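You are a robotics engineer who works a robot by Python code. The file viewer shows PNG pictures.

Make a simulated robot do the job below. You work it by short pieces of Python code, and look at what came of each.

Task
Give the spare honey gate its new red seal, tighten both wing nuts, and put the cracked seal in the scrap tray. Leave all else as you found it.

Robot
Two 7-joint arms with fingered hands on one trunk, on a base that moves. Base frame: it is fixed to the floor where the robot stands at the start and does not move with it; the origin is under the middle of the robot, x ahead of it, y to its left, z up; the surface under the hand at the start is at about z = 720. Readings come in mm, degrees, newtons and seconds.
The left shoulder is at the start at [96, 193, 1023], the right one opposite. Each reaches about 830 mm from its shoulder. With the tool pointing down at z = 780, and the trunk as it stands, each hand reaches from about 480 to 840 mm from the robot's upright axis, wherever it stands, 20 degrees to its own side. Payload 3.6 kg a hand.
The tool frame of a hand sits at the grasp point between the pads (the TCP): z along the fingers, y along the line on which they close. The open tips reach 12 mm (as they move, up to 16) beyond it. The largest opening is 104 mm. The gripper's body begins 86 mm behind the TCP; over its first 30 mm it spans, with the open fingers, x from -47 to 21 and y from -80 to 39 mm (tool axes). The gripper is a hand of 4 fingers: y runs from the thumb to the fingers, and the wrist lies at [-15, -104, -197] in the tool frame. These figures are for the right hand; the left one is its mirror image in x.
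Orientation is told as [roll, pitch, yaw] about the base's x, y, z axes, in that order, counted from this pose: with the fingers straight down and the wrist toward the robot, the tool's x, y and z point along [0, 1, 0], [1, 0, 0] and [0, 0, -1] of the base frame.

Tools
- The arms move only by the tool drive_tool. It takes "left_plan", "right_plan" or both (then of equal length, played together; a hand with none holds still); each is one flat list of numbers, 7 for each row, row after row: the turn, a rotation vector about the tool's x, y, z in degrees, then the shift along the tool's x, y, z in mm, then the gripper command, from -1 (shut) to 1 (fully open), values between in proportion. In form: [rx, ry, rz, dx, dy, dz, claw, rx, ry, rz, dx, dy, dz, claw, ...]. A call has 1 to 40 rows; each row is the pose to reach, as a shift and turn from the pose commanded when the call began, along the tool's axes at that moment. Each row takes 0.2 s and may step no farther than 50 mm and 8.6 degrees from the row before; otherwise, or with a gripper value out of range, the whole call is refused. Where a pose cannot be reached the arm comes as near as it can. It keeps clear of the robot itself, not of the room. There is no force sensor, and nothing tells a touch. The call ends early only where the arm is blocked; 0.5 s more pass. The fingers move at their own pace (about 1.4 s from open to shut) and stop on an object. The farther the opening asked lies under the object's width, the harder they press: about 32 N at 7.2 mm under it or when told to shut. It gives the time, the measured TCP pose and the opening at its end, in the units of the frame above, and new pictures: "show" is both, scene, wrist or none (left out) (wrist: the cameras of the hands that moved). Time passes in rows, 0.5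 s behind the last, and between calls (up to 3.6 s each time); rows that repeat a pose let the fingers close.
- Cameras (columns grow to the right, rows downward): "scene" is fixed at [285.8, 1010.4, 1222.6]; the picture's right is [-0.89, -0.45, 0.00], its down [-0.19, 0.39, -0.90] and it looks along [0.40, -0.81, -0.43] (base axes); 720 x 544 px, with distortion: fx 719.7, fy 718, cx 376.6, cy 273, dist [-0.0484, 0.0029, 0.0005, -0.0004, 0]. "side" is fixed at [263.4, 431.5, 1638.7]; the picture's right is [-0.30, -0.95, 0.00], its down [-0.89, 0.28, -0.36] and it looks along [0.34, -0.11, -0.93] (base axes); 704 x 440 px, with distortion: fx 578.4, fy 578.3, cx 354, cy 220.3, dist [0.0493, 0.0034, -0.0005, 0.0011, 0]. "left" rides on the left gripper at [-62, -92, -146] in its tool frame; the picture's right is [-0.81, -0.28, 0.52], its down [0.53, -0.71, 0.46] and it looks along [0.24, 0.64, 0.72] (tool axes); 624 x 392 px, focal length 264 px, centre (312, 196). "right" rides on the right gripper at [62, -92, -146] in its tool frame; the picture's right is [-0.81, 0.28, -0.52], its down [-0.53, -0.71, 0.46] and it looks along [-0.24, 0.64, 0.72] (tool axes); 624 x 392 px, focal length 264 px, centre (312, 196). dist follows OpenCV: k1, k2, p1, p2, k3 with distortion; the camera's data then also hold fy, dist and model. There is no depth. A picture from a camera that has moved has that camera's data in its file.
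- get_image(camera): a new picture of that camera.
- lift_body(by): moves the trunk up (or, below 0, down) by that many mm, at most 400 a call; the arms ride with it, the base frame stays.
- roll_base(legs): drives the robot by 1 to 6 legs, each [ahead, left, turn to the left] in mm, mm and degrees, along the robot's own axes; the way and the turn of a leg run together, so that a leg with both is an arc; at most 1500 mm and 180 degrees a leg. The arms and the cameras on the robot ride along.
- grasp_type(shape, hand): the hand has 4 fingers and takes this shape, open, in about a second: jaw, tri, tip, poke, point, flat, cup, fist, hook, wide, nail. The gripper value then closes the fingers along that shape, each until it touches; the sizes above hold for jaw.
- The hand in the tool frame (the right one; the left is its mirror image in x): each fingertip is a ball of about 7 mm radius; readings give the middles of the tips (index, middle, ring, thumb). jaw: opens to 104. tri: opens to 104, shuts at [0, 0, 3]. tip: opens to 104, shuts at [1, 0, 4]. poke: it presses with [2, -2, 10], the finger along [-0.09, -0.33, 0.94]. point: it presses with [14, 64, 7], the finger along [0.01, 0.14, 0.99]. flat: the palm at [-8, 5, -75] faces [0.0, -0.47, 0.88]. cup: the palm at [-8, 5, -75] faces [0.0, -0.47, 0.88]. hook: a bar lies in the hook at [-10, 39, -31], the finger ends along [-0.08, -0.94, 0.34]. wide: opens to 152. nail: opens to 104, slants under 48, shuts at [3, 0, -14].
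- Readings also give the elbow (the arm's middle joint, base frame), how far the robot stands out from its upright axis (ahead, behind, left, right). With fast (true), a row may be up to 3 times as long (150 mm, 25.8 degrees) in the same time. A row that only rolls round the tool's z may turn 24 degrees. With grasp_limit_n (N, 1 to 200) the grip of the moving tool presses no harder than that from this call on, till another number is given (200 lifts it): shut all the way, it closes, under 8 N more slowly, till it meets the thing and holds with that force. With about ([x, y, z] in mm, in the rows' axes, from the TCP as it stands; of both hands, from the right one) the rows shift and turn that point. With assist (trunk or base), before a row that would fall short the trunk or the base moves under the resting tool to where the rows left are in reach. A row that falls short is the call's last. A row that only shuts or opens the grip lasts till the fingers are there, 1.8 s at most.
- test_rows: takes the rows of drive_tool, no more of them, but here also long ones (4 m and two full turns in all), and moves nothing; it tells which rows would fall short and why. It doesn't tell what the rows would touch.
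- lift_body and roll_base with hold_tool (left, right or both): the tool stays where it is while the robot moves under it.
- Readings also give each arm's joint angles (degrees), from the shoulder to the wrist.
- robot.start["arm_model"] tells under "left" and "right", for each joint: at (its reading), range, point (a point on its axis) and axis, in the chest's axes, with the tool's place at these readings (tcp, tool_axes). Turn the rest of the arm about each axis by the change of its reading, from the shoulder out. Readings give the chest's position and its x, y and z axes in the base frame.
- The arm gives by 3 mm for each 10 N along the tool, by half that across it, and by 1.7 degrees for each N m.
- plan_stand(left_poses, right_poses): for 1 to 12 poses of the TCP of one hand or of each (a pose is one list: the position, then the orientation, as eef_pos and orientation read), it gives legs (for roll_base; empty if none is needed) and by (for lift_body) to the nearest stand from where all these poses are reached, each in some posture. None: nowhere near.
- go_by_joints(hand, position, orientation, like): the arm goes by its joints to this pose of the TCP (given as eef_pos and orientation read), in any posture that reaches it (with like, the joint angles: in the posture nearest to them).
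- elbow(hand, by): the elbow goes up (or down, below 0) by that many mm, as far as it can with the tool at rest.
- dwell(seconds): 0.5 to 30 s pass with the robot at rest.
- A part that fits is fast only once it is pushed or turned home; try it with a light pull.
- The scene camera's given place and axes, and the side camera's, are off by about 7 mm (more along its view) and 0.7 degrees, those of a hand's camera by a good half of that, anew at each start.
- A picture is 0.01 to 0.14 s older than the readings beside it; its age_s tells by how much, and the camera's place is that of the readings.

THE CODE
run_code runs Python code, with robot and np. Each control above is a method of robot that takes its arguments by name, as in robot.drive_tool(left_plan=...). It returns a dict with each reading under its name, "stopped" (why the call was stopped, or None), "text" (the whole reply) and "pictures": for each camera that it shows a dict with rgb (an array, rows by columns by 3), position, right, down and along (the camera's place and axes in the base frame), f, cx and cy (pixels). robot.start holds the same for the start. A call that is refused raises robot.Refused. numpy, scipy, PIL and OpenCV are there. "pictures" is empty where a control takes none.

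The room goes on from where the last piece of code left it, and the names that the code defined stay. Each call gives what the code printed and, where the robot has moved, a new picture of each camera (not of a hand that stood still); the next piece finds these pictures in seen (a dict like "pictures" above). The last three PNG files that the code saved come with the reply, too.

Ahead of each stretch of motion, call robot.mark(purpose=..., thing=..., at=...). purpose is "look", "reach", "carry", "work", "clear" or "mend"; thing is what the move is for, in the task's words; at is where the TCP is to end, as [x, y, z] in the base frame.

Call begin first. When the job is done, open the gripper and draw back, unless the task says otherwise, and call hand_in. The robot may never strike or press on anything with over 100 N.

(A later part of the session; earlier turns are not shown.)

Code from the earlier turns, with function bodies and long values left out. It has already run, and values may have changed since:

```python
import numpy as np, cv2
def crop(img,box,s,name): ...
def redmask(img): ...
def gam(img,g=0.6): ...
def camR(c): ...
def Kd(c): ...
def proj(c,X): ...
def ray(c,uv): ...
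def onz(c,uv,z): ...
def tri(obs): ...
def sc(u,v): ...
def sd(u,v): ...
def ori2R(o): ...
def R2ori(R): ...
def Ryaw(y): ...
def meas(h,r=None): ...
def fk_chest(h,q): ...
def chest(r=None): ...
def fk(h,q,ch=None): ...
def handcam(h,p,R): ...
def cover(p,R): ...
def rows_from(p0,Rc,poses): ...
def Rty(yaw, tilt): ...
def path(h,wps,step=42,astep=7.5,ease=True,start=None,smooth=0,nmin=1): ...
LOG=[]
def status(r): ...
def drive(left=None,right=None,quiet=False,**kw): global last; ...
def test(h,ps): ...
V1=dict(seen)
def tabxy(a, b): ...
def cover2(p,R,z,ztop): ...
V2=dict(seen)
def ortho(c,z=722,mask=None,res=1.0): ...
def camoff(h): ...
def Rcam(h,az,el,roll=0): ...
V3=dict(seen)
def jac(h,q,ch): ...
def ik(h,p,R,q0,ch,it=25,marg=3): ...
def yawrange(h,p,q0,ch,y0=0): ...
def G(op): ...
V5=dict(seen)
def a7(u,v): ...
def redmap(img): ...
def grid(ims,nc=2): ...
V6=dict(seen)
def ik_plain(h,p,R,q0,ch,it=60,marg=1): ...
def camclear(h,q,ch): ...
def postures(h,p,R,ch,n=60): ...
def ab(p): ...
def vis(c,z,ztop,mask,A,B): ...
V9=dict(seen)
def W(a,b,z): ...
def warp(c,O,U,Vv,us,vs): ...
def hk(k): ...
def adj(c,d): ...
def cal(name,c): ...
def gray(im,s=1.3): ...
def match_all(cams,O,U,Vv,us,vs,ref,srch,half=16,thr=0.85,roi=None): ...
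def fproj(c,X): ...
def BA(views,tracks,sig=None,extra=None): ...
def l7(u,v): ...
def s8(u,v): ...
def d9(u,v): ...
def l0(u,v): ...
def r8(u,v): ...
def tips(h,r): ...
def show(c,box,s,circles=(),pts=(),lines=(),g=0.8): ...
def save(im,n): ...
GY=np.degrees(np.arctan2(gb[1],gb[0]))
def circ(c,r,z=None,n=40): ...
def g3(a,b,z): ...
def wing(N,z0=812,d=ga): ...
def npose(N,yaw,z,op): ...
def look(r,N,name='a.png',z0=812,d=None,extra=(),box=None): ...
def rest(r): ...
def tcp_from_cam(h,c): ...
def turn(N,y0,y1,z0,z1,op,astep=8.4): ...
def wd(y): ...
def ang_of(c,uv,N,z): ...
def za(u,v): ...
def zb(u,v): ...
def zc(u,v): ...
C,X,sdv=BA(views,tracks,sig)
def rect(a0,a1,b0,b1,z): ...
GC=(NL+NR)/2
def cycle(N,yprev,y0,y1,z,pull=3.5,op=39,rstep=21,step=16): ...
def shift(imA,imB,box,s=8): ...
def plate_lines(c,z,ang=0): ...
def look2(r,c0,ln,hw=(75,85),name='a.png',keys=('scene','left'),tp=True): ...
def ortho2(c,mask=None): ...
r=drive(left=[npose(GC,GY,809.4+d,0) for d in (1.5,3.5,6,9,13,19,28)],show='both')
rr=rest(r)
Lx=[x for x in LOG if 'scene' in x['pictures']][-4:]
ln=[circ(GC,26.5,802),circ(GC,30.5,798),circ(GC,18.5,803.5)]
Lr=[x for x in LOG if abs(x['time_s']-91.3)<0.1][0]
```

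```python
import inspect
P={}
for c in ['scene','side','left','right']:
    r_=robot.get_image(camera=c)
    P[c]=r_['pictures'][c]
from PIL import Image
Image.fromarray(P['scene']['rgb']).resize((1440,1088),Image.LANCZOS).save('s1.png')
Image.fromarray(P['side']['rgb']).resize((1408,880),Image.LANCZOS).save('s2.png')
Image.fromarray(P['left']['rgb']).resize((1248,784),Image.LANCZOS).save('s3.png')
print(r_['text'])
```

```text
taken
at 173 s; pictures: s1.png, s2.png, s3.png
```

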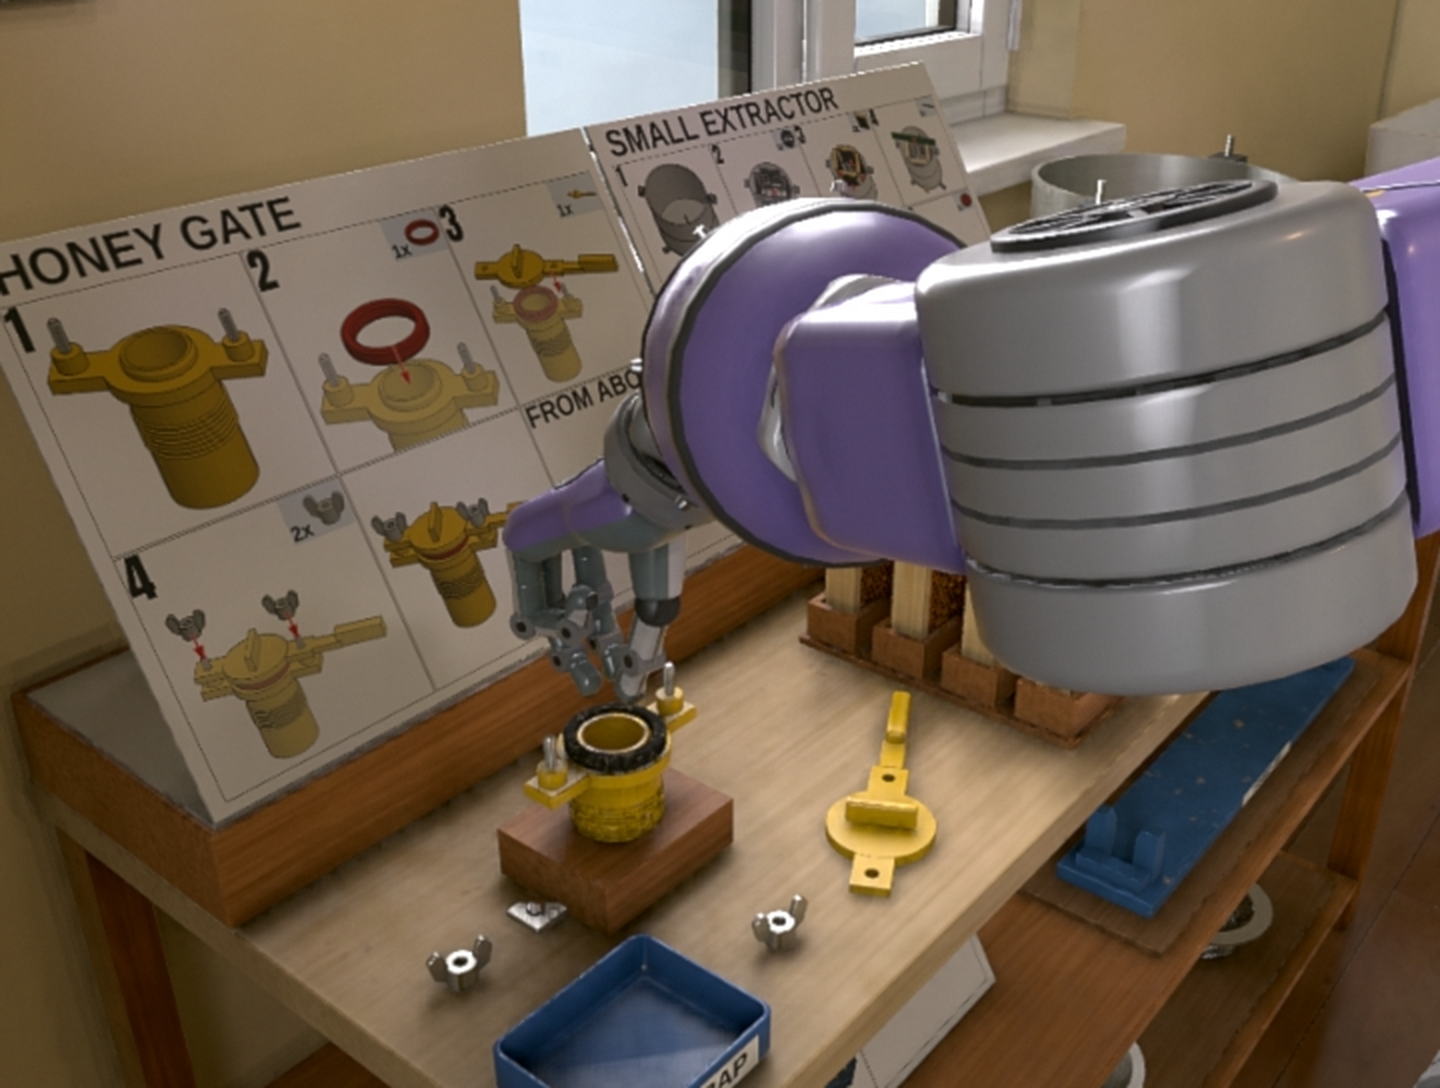

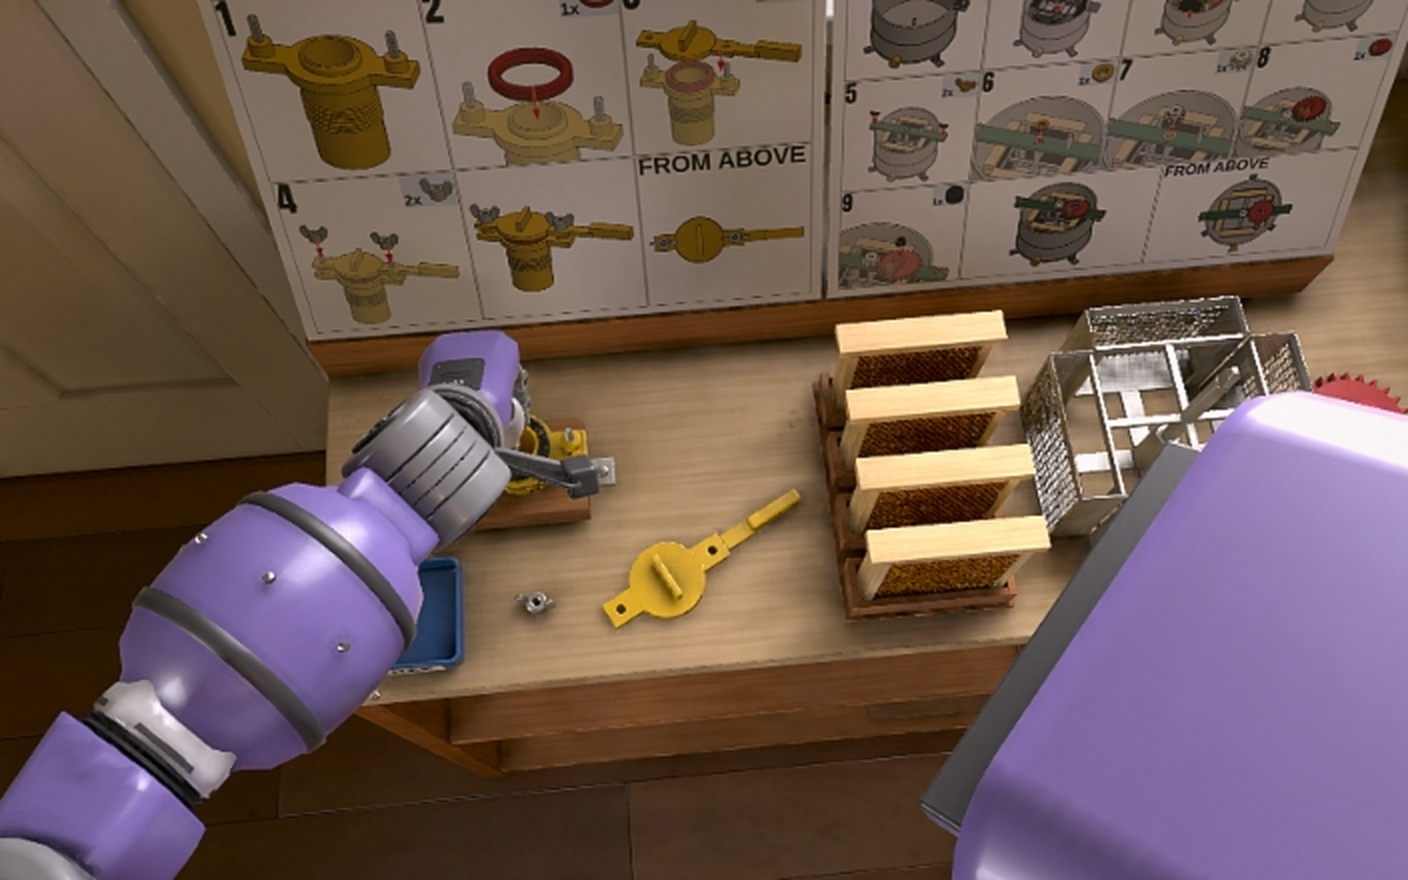

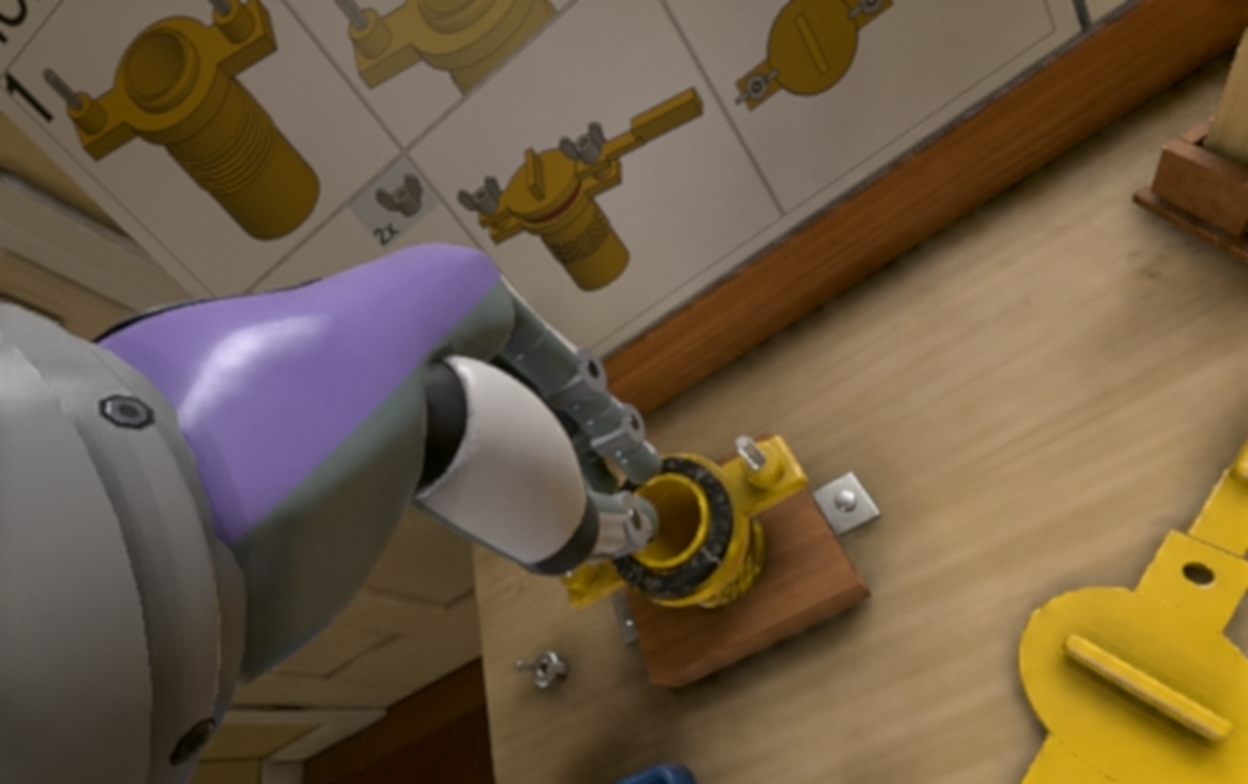

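```python
S=robot.start['pictures']
print(S.keys())
Image.fromarray(S['scene']['rgb']).resize((1440,1088),Image.LANCZOS).save('s1.png')
Image.fromarray(S['side']['rgb']).resize((1408,880),Image.LANCZOS).save('s2.png')
im=np.vstack([gam(S['left']['rgb'],0.8),gam(S['right']['rgb'],0.8)])
Image.fromarray(im).resize((1248,1568),Image.LANCZOS).save('s3.png')
print(robot.start['text'])
print(len(LOG))
```

```text
dict_keys(['scene', 'right', 'left', 'side'])
time_s: 0.0
left_eef_pos: [353.8, 462.1, 954.5]
left_orientation: [0.0, 0.1, 0.0]
left_opening: 103.8
left_shape: jaw
left_fingertips: [[-6.3, 58.3, 3.5], [10.9, 59.0, 3.9], [28.0, 60.0, 0.2], [-0.1, -59.8, 1.7]]
left_joint angles: [5.9, 67.3, 77.0, 120.8, 86.6, -100.7, 8.8]
left_elbow: [54.9, 489.5, 936.5]
right_eef_pos: [479.4, 73.6, 931.5]
right_orientation: [0.0, -0.1, -0.1]
right_opening: 103.6
right_shape: jaw
right_fingertips: [[6.0, 58.0, 3.3], [-10.7, 59.3, 4.2], [-28.7, 58.7, 0.0], [0.4, -58.4, 2.2]]
right_joint angles: [125.0, 7.6, -68.2, 110.4, -123.9, 114.5, -92.4]
right_elbow: [408.0, -206.1, 1023.2]
trunk travel left (down, up): [-250.0, 286.0]
robot x, y, heading: [1.0, -1.9, 0.1]
stands out: [555.0, 292.0, 564.0, 275.0]
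chest position: [80.8, 0.3, 1033.7]
chest axes: [[0.8012, 0.0, -0.5984], [0.0, 1.0, 0.0], [0.5984, 0.0, 0.8012]]
42
at 173 s; pictures: s1.png, s2.png, s3.png
```

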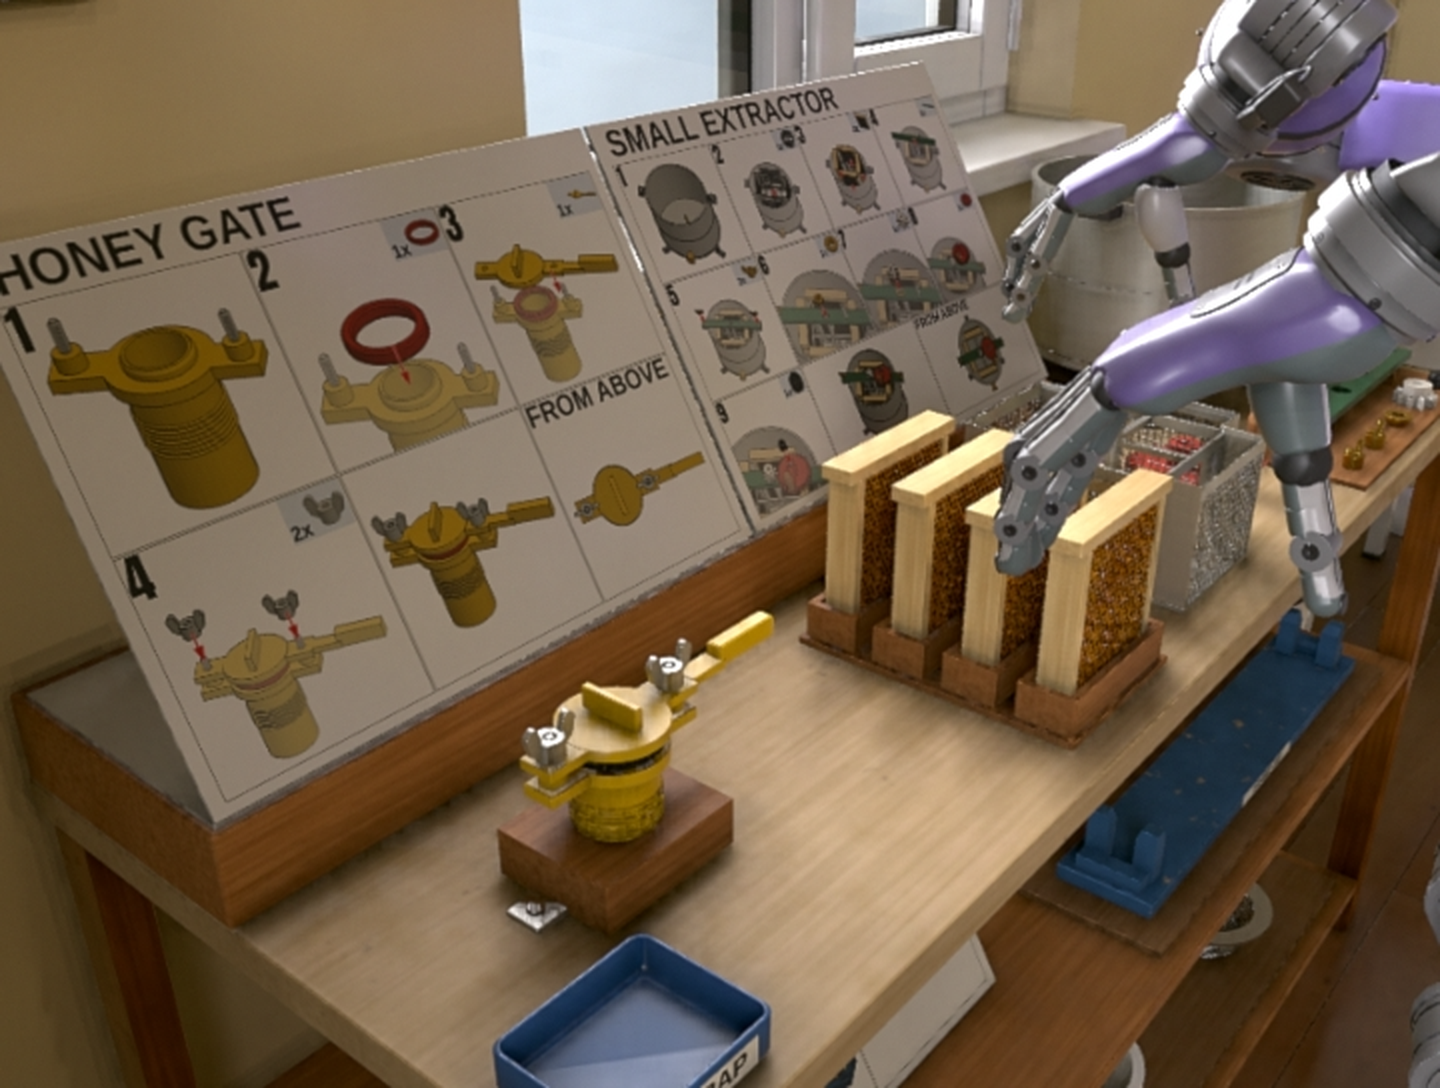

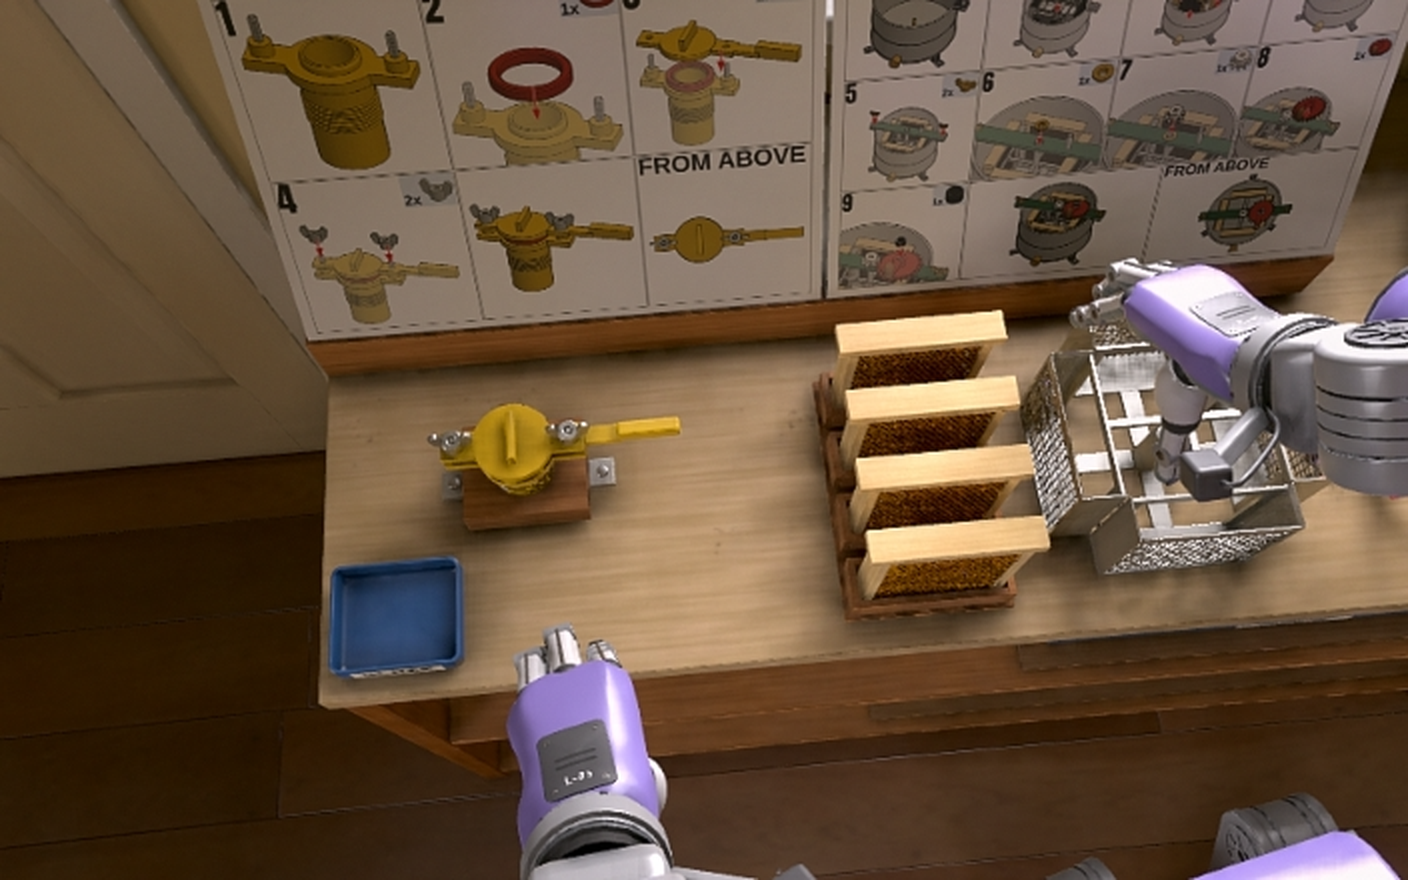

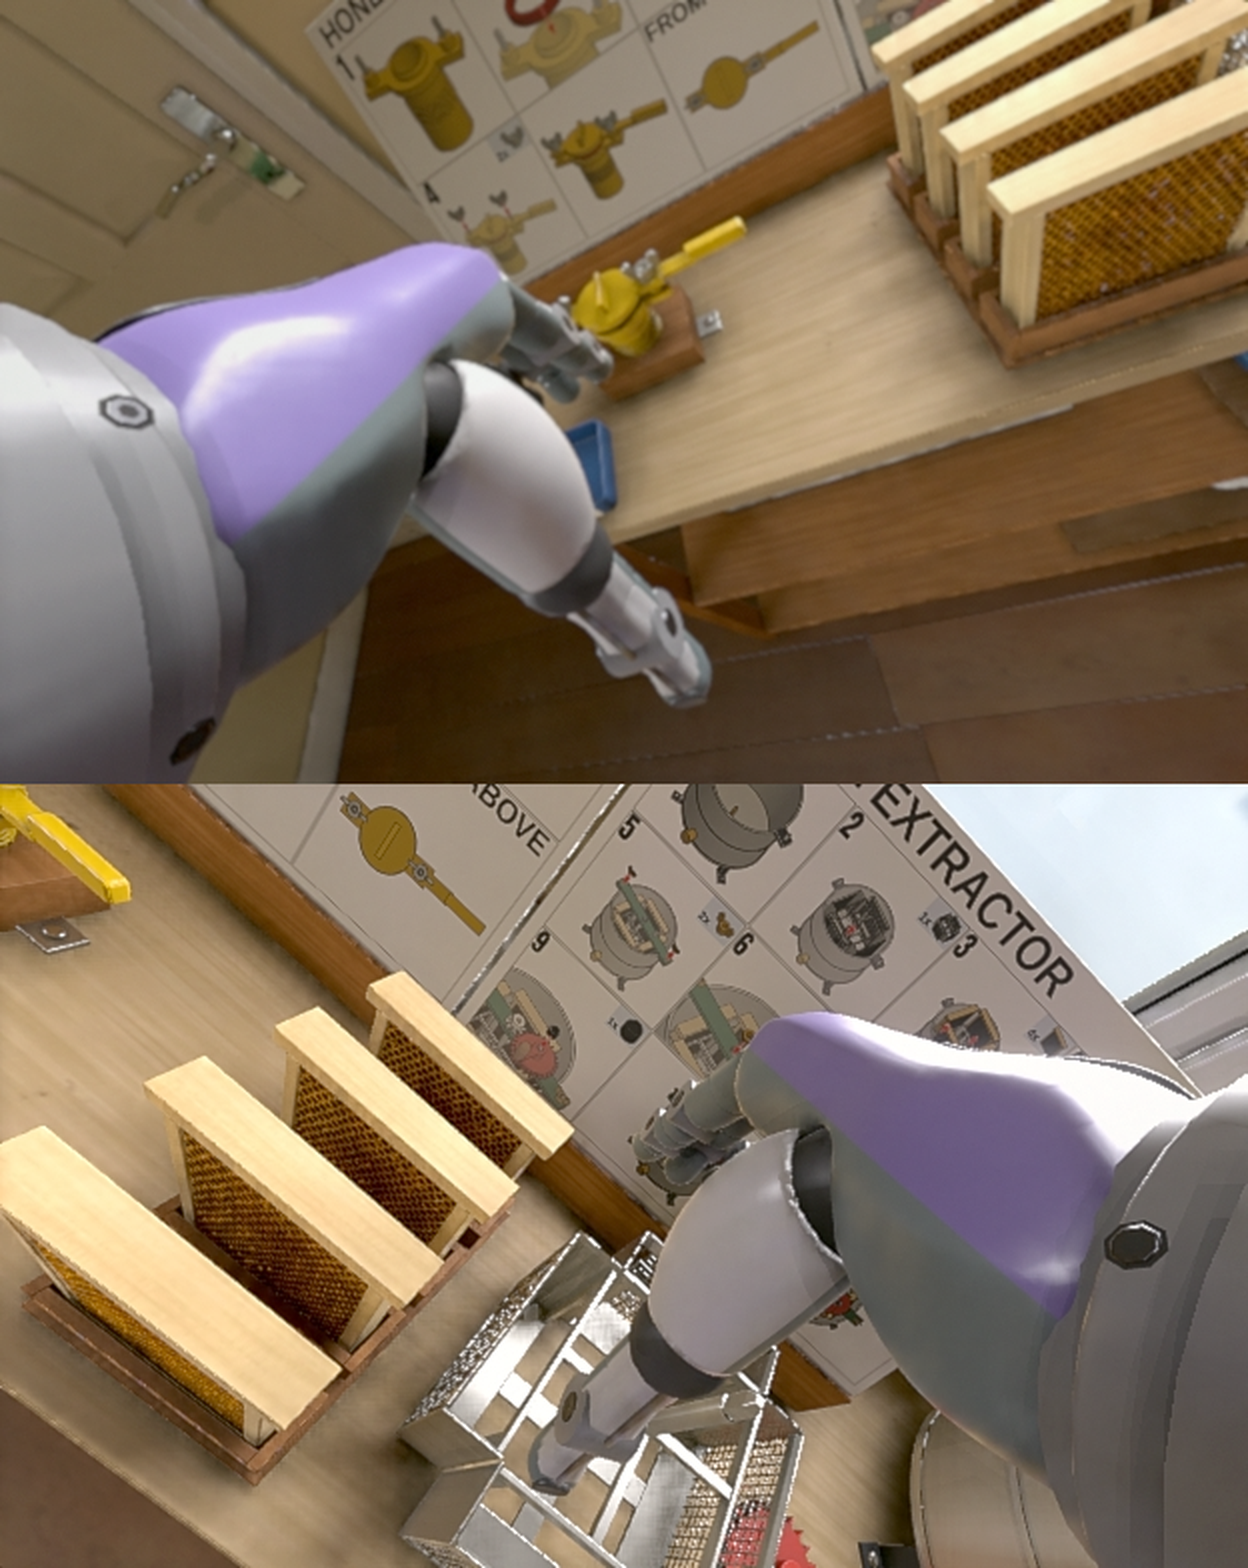

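```python
for i,r_ in enumerate(LOG):
    ps=r_.get('pictures',{})
    print(i, r_.get('time_s'), {k:(np.round(v['position']).tolist(),np.round(v['along'],2).tolist()) for k,v in ps.items() if k in('left','right')})
# other stored pictures
def ispic(v): return isinstance(v,dict) and 'rgb' in v
found=[]
for k,v in list(globals().items()):
    if k.startswith('_'): continue
    if ispic(v): found.append((k,v))
    elif isinstance(v,dict):
        for k2,v2 in v.items():
            if ispic(v2): found.append((f'{k}[{k2}]',v2))
            elif isinstance(v2,dict):
                for k3,v3 in v2.items():
                    if ispic(v3): found.append((f'{k}[{k2}][{k3}]',v3))
    elif isinstance(v,list) and k!='LOG' and k!='found':
        for j,v2 in enumerate(v):
            if ispic(v2): found.append((f'{k}[{j}]',v2))
            elif isinstance(v2,(tuple,list)):
                for v3 in v2:
                    if ispic(v3): found.append((f'{k}[{j}]t',v3))
            elif isinstance(v2,dict):
                for k3,v3 in v2.items():
                    if ispic(v3): found.append((f'{k}[{j}][{k3}]',v3))
seenp=set()
for n,v in found:
    key=(tuple(np.round(v['position'])),tuple(np.round(v['along'],2)))
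    if key in seenp: continue
    seenp.add(key)
    print(n,key)
```

```text
{'left': ([640.0, 410.0, 971.0], [0.08, 0.68, -0.72])}
13 52.8 {}
14 55.5 {'left': ([635.0, 633.0, 971.0], [-0.2, -0.66, -0.72])}
15 59.9 {'left': ([638.0, 411.0, 971.0], [0.09, 0.69, -0.72])}
16 66.9 {'left': ([643.0, 412.0, 973.0], [0.07, 0.68, -0.73])}
17 73.6 {'left': ([644.0, 411.0, 972.0], [0.07, 0.69, -0.72])}
18 80.6 {'left': ([643.0, 412.0, 973.0], [0.07, 0.69, -0.72])}
19 83.2 {'left': ([628.0, 635.0, 973.0], [-0.16, -0.68, -0.72])}
20 87.7 {'left': ([660.0, 416.0, 976.0], [-0.04, 0.69, -0.73])}
21 91.3 {'left': ([534.0, 553.0, 880.0], [0.68, 0.1, -0.72])}
22 93.1 {}
23 95.5 {'left': ([508.0, 394.0, 971.0], [0.68, 0.1, -0.72])}
24 99.0 {'left': ([647.0, 331.0, 970.0], [-0.08, 0.69, -0.72])}
25 107.0 {'left': ([630.0, 327.0, 972.0], [0.02, 0.69, -0.73])}
26 114.5 {'left': ([633.0, 328.0, 972.0], [0.02, 0.69, -0.72])}
27 122.2 {'left': ([632.0, 328.0, 973.0], [0.02, 0.69, -0.73])}
28 129.9 {'left': ([632.0, 327.0, 972.0], [0.02, 0.69, -0.72])}
29 137.8 {'left': ([632.0, 328.0, 974.0], [0.02, 0.69, -0.72])}
30 145.9 {'left': ([631.0, 328.0, 978.0], [0.02, 0.69, -0.73])}
31 149.4 {'left': ([410.0, 457.0, 882.0], [0.68, 0.1, -0.72])}
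32 151.1 {}
33 154.5 {'left': ([577.0, 581.0, 970.0], [0.1, -0.68, -0.73])}
34 156.8 {'left': ([576.0, 581.0, 998.0], [0.1, -0.68, -0.73])}
35 160.3 {'left': ([414.0, 465.0, 888.0], [0.41, -0.56, -0.72])}
36 161.9 {}
37 164.5 {'left': ([517.0, 438.0, 954.0], [0.68, 0.1, -0.73])}
38 166.0 {}
39 167.5 {'left': ([514.0, 437.0, 984.0], [0.68, 0.1, -0.72])}
40 171.1 {'left': ([515.0, 438.0, 954.0], [0.68, 0.1, -0.73])}
41 173.0 {'left': ([516.0, 437.0, 984.0], [0.68, 0.1, -0.73])}
seen[scene] ((np.float64(286.0), np.float64(1010.0), np.float64(1223.0)), (np.float64(0.4), np.float64(-0.81), np.float64(-0.43)))
seen[right] ((np.float64(-41.0), np.float64(-107.0), np.float64(668.0)), (np.float64(0.68), np.float64(-0.48), np.float64(-0.56)))
seen[left] ((np.float64(516.0), np.float64(437.0), np.float64(985.0)), (np.float64(0.68), np.float64(0.1), np.float64(-0.73)))
seen[side] ((np.float64(263.0), np.float64(432.0), np.float64(1639.0)), (np.float64(0.34), np.float64(-0.11), np.float64(-0.93)))
S[right] ((np.float64(386.0), np.float64(138.0), np.float64(1080.0)), (np.float64(0.64), np.float64(-0.25), np.float64(-0.73)))
S[left] ((np.float64(262.0), np.float64(400.0), np.float64(1100.0)), (np.float64(0.64), np.float64(0.24), np.float64(-0.73)))
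last[pictures][left] ((np.float64(516.0), np.float64(437.0), np.float64(984.0)), (np.float64(0.68), np.float64(0.1), np.float64(-0.73)))
V1[right] ((np.float64(379.0), np.float64(-294.0), np.float64(1159.0)), (np.float64(0.39), np.float64(-0.57), np.float64(-0.72)))
V1[left] ((np.float64(261.0), np.float64(400.0), np.float64(1100.0)), (np.float64(0.64), np.float64(0.24), np.float64(-0.73)))
V2[right] ((np.float64(380.0), np.float64(-293.0), np.float64(1157.0)), (np.float64(0.39), np.float64(-0.57), np.float64(-0.72)))
V2[left] ((np.float64(118.0), np.float64(511.0), np.float64(803.0)), (np.float64(0.88), np.float64(-0.14), np.float64(-0.46)))
V3[right] ((np.float64(181.0), np.float64(-542.0), np.float64(1241.0)), (np.float64(-0.53), np.float64(-0.63), np.float64(-0.57)))
V3[left] ((np.float64(155.0), np.float64(644.0), np.float64(1132.0)), (np.float64(-0.61), np.float64(0.55), np.float64(-0.57)))
V4[right] ((np.float64(113.0), np.float64(-294.0), np.float64(1240.0)), (np.float64(-0.65), np.float64(-0.5), np.float64(-0.57)))
V4[left] ((np.float64(336.0), np.float64(872.0), np.float64(1132.0)), (np.float64(-0.48), np.float64(0.67), np.float64(-0.57)))
V5[right] ((np.float64(476.0), np.float64(-139.0), np.float64(1168.0)), (np.float64(0.6), np.float64(-0.33), np.float64(-0.73)))
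V5[left] ((np.float64(516.0), np.float64(537.0), np.float64(1036.0)), (np.float64(0.55), np.float64(0.4), np.float64(-0.73)))
V6[right] ((np.float64(476.0), np.float64(-142.0), np.float64(1287.0)), (np.float64(0.61), np.float64(-0.33), np.float64(-0.72)))
V6[left] ((np.float64(518.0), np.float64(537.0), np.float64(1154.0)), (np.float64(0.56), np.float64(0.4), np.float64(-0.73)))
V7[right] ((np.float64(477.0), np.float64(-142.0), np.float64(1290.0)), (np.float64(0.61), np.float64(-0.33), np.float64(-0.72)))
V7[left] ((np.float64(499.0), np.float64(522.0), np.float64(1037.0)), (np.float64(0.64), np.float64(0.24), np.float64(-0.73)))
V8[right] ((np.float64(442.0), np.float64(153.0), np.float64(1120.0)), (np.float64(0.91), np.float64(0.32), np.float64(-0.27)))
V9[right] ((np.float64(-42.0), np.float64(-107.0), np.float64(666.0)), (np.float64(0.68), np.float64(-0.48), np.float64(-0.56)))
views[La] ((np.float64(524.0), np.float64(480.0), np.float64(970.0)), (np.float64(0.68), np.float64(0.1), np.float64(-0.73)))
views[Lb] ((np.float64(663.0), np.float64(627.0), np.float64(970.0)), (np.float64(-0.36), np.float64(-0.59), np.float64(-0.72)))
views[Lc] ((np.float64(693.0), np.float64(425.0), np.float64(971.0)), (np.float64(-0.22), np.float64(0.66), np.float64(-0.72)))
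C[scene] ((np.float64(277.0), np.float64(1007.0), np.float64(1222.0)), (np.float64(0.4), np.float64(-0.8), np.float64(-0.45)))
C[side] ((np.float64(270.0), np.float64(430.0), np.float64(1640.0)), (np.float64(0.34), np.float64(-0.11), np.float64(-0.93)))
C[L0] ((np.float64(260.0), np.float64(399.0), np.float64(1102.0)), (np.float64(0.64), np.float64(0.24), np.float64(-0.73)))
C[L2] ((np.float64(115.0), np.float64(512.0), np.float64(804.0)), (np.float64(0.87), np.float64(-0.14), np.float64(-0.47)))
C[L7] ((np.float64(497.0), np.float64(522.0), np.float64(1039.0)), (np.float64(0.64), np.float64(0.24), np.float64(-0.73)))
C[R0] ((np.float64(387.0), np.float64(134.0), np.float64(1075.0)), (np.float64(0.64), np.float64(-0.24), np.float64(-0.73)))
C[R5] ((np.float64(476.0), np.float64(-143.0), np.float64(1164.0)), (np.float64(0.6), np.float64(-0.33), np.float64(-0.73)))
C[R6] ((np.float64(476.0), np.float64(-145.0), np.float64(1283.0)), (np.float64(0.61), np.float64(-0.33), np.float64(-0.72)))
C[R8] ((np.float64(447.0), np.float64(154.0), np.float64(1115.0)), (np.float64(0.91), np.float64(0.32), np.float64(-0.27)))
C[La] ((np.float64(523.0), np.float64(480.0), np.float64(972.0)), (np.float64(0.67), np.float64(0.1), np.float64(-0.73)))
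C[Lb] ((np.float64(664.0), np.float64(628.0), np.float64(974.0)), (np.float64(-0.36), np.float64(-0.59), np.float64(-0.72)))
C[Lc] ((np.float64(693.0), np.float64(423.0), np.float64(973.0)), (np.float64(-0.21), np.float64(0.65), np.float64(-0.73)))
sc_ ((np.float64(277.0), np.float64(1007.0), np.float64(1222.0)), (np.float64(0.4), np.float64(-0.8), np.float64(-0.44)))
sd2 ((np.float64(268.0), np.float64(430.0), np.float64(1639.0)), (np.float64(0.34), np.float64(-0.11), np.float64(-0.93)))
V10[right] ((np.float64(-42.0), np.float64(-107.0), np.float64(668.0)), (np.float64(0.68), np.float64(-0.48), np.float64(-0.56)))
C0[L0] ((np.float64(259.0), np.float64(399.0), np.float64(1102.0)), (np.float64(0.64), np.float64(0.24), np.float64(-0.73)))
C0[R0] ((np.float64(387.0), np.float64(134.0), np.float64(1075.0)), (np.float64(0.64), np.float64(-0.24), np.float64(-0.72)))
C0[R5] ((np.float64(477.0), np.float64(-144.0), np.float64(1164.0)), (np.float64(0.6), np.float64(-0.33), np.float64(-0.73)))
C0[R6] ((np.float64(477.0), np.float64(-146.0), np.float64(1282.0)), (np.float64(0.61), np.float64(-0.33), np.float64(-0.72)))
C0[R8] ((np.float64(446.0), np.float64(153.0), np.float64(1115.0)), (np.float64(0.91), np.float64(0.32), np.float64(-0.27)))
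C0[La] ((np.float64(522.0), np.float64(480.0), np.float64(972.0)), (np.float64(0.67), np.float64(0.1), np.float64(-0.73)))
C0[Lb] ((np.float64(664.0), np.float64(629.0), np.float64(972.0)), (np.float64(-0.36), np.float64(-0.59), np.float64(-0.72)))
V11[left] ((np.float64(414.0), np.float64(465.0), np.float64(888.0)), (np.float64(0.41), np.float64(-0.56), np.float64(-0.72)))
Lr[pictures][left] ((np.float64(534.0), np.float64(553.0), np.float64(880.0)), (np.float64(0.68), np.float64(0.1), np.float64(-0.72)))
at 173 s; pictures: none, as the robot has not moved
```

```python
def big(p,s=2.3,g=0.7): 
    im=gam(p['rgb'],g); return Image.fromarray(im).resize((int(im.shape[1]*s),int(im.shape[0]*s)),Image.LANCZOS)
big(V5['right']).save('s1.png'); big(V1['right']).save('s2.png'); big(V2['left'],g=0.55).save('s3.png')
```

```text
at 173 s; pictures: s1.png, s2.png, s3.png
```

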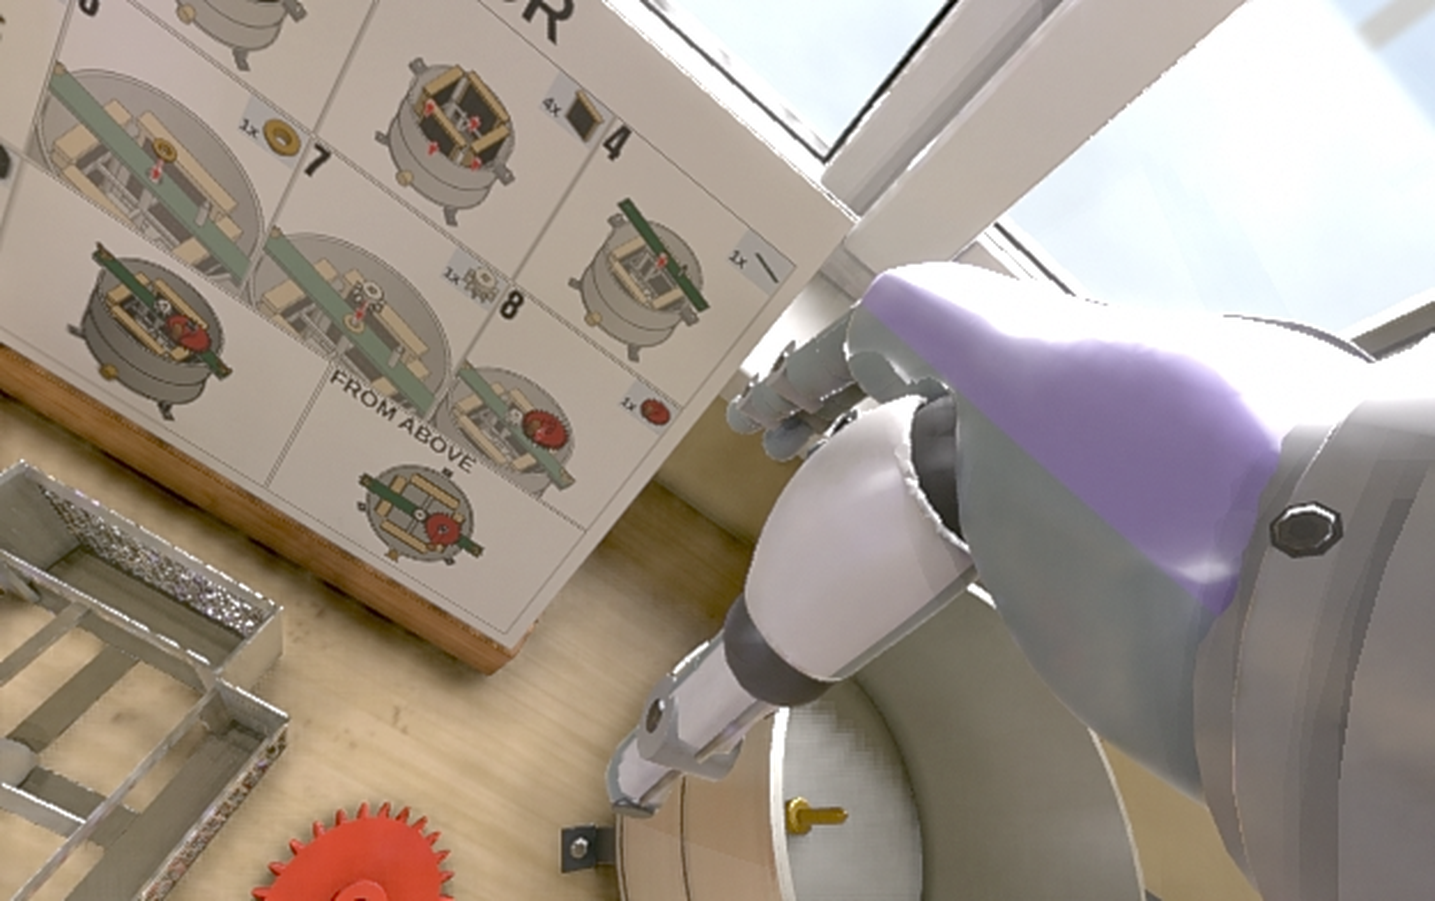

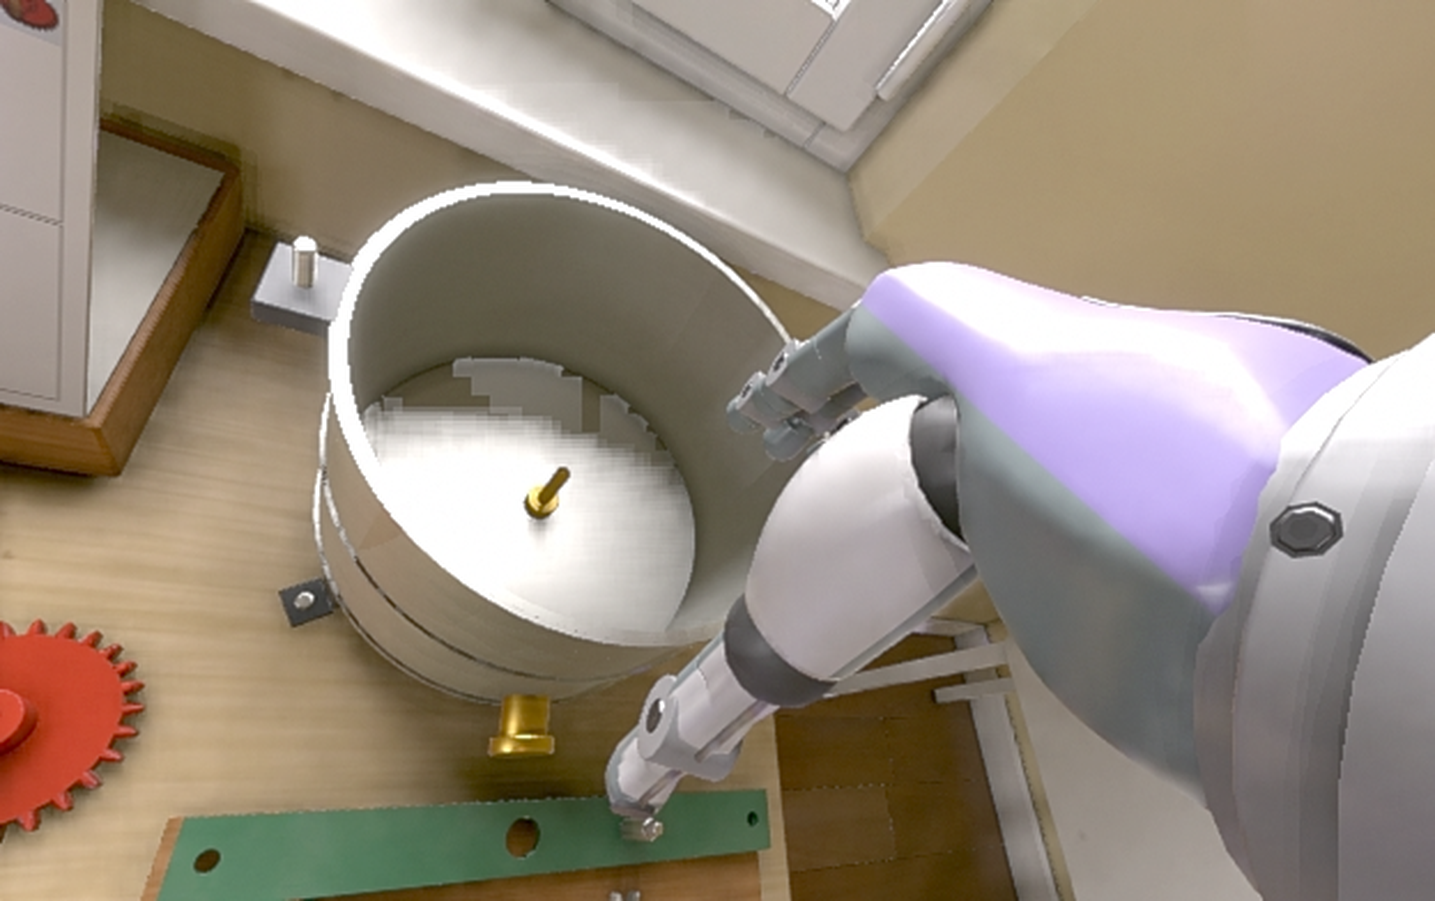

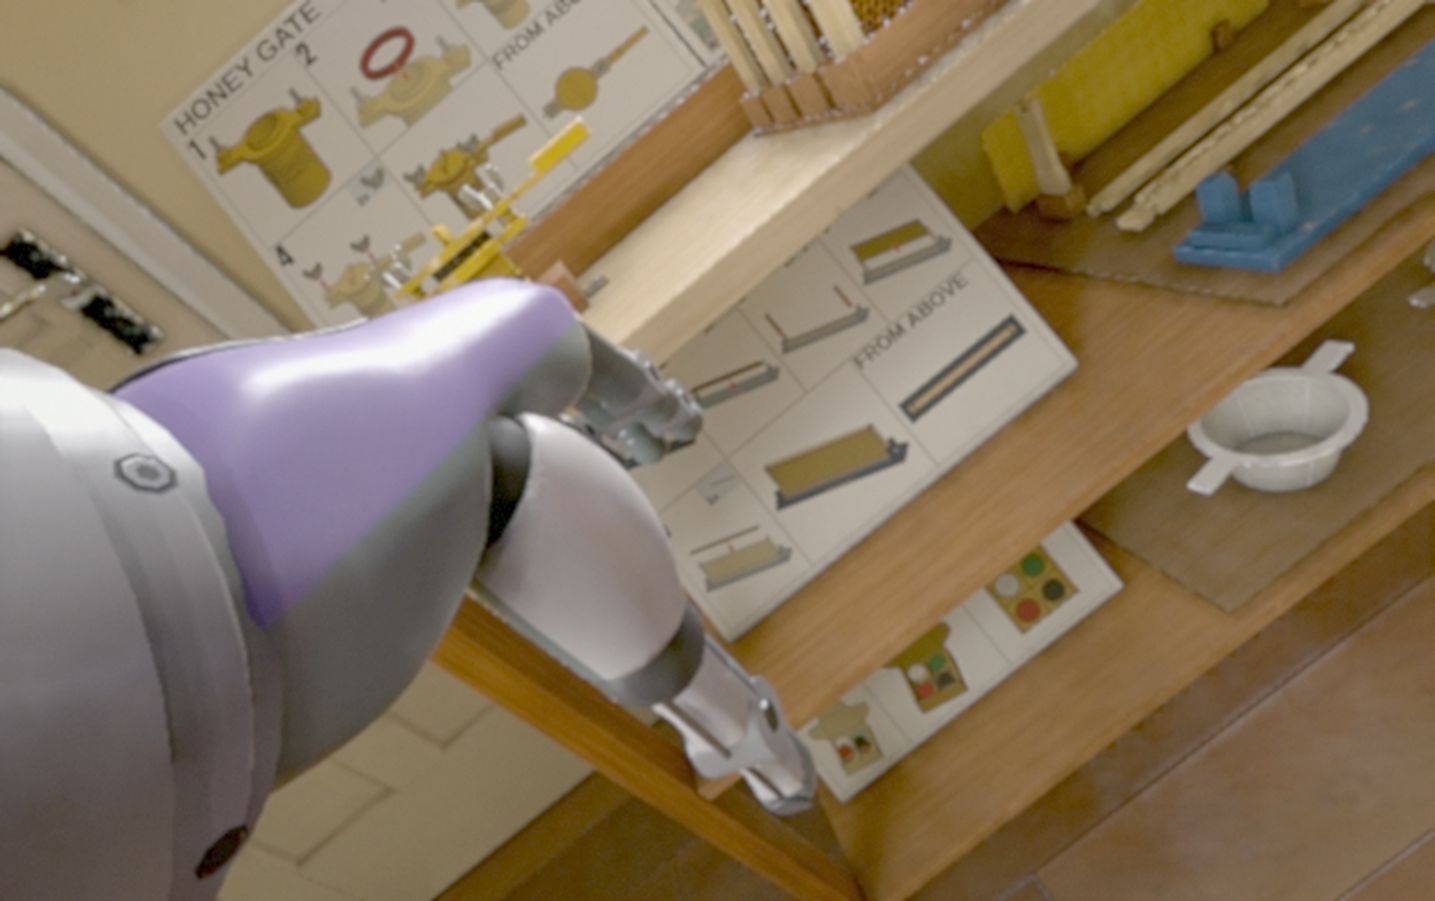

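```python
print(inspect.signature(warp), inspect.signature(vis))
big(V6['right']).save('s1.png'); big(V9['right'],g=0.55).save('s2.png'); big(V3['right'],g=0.65).save('s3.png')
```

```text
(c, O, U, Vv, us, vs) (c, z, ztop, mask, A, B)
at 173 s; pictures: s1.png, s2.png, s3.png
```

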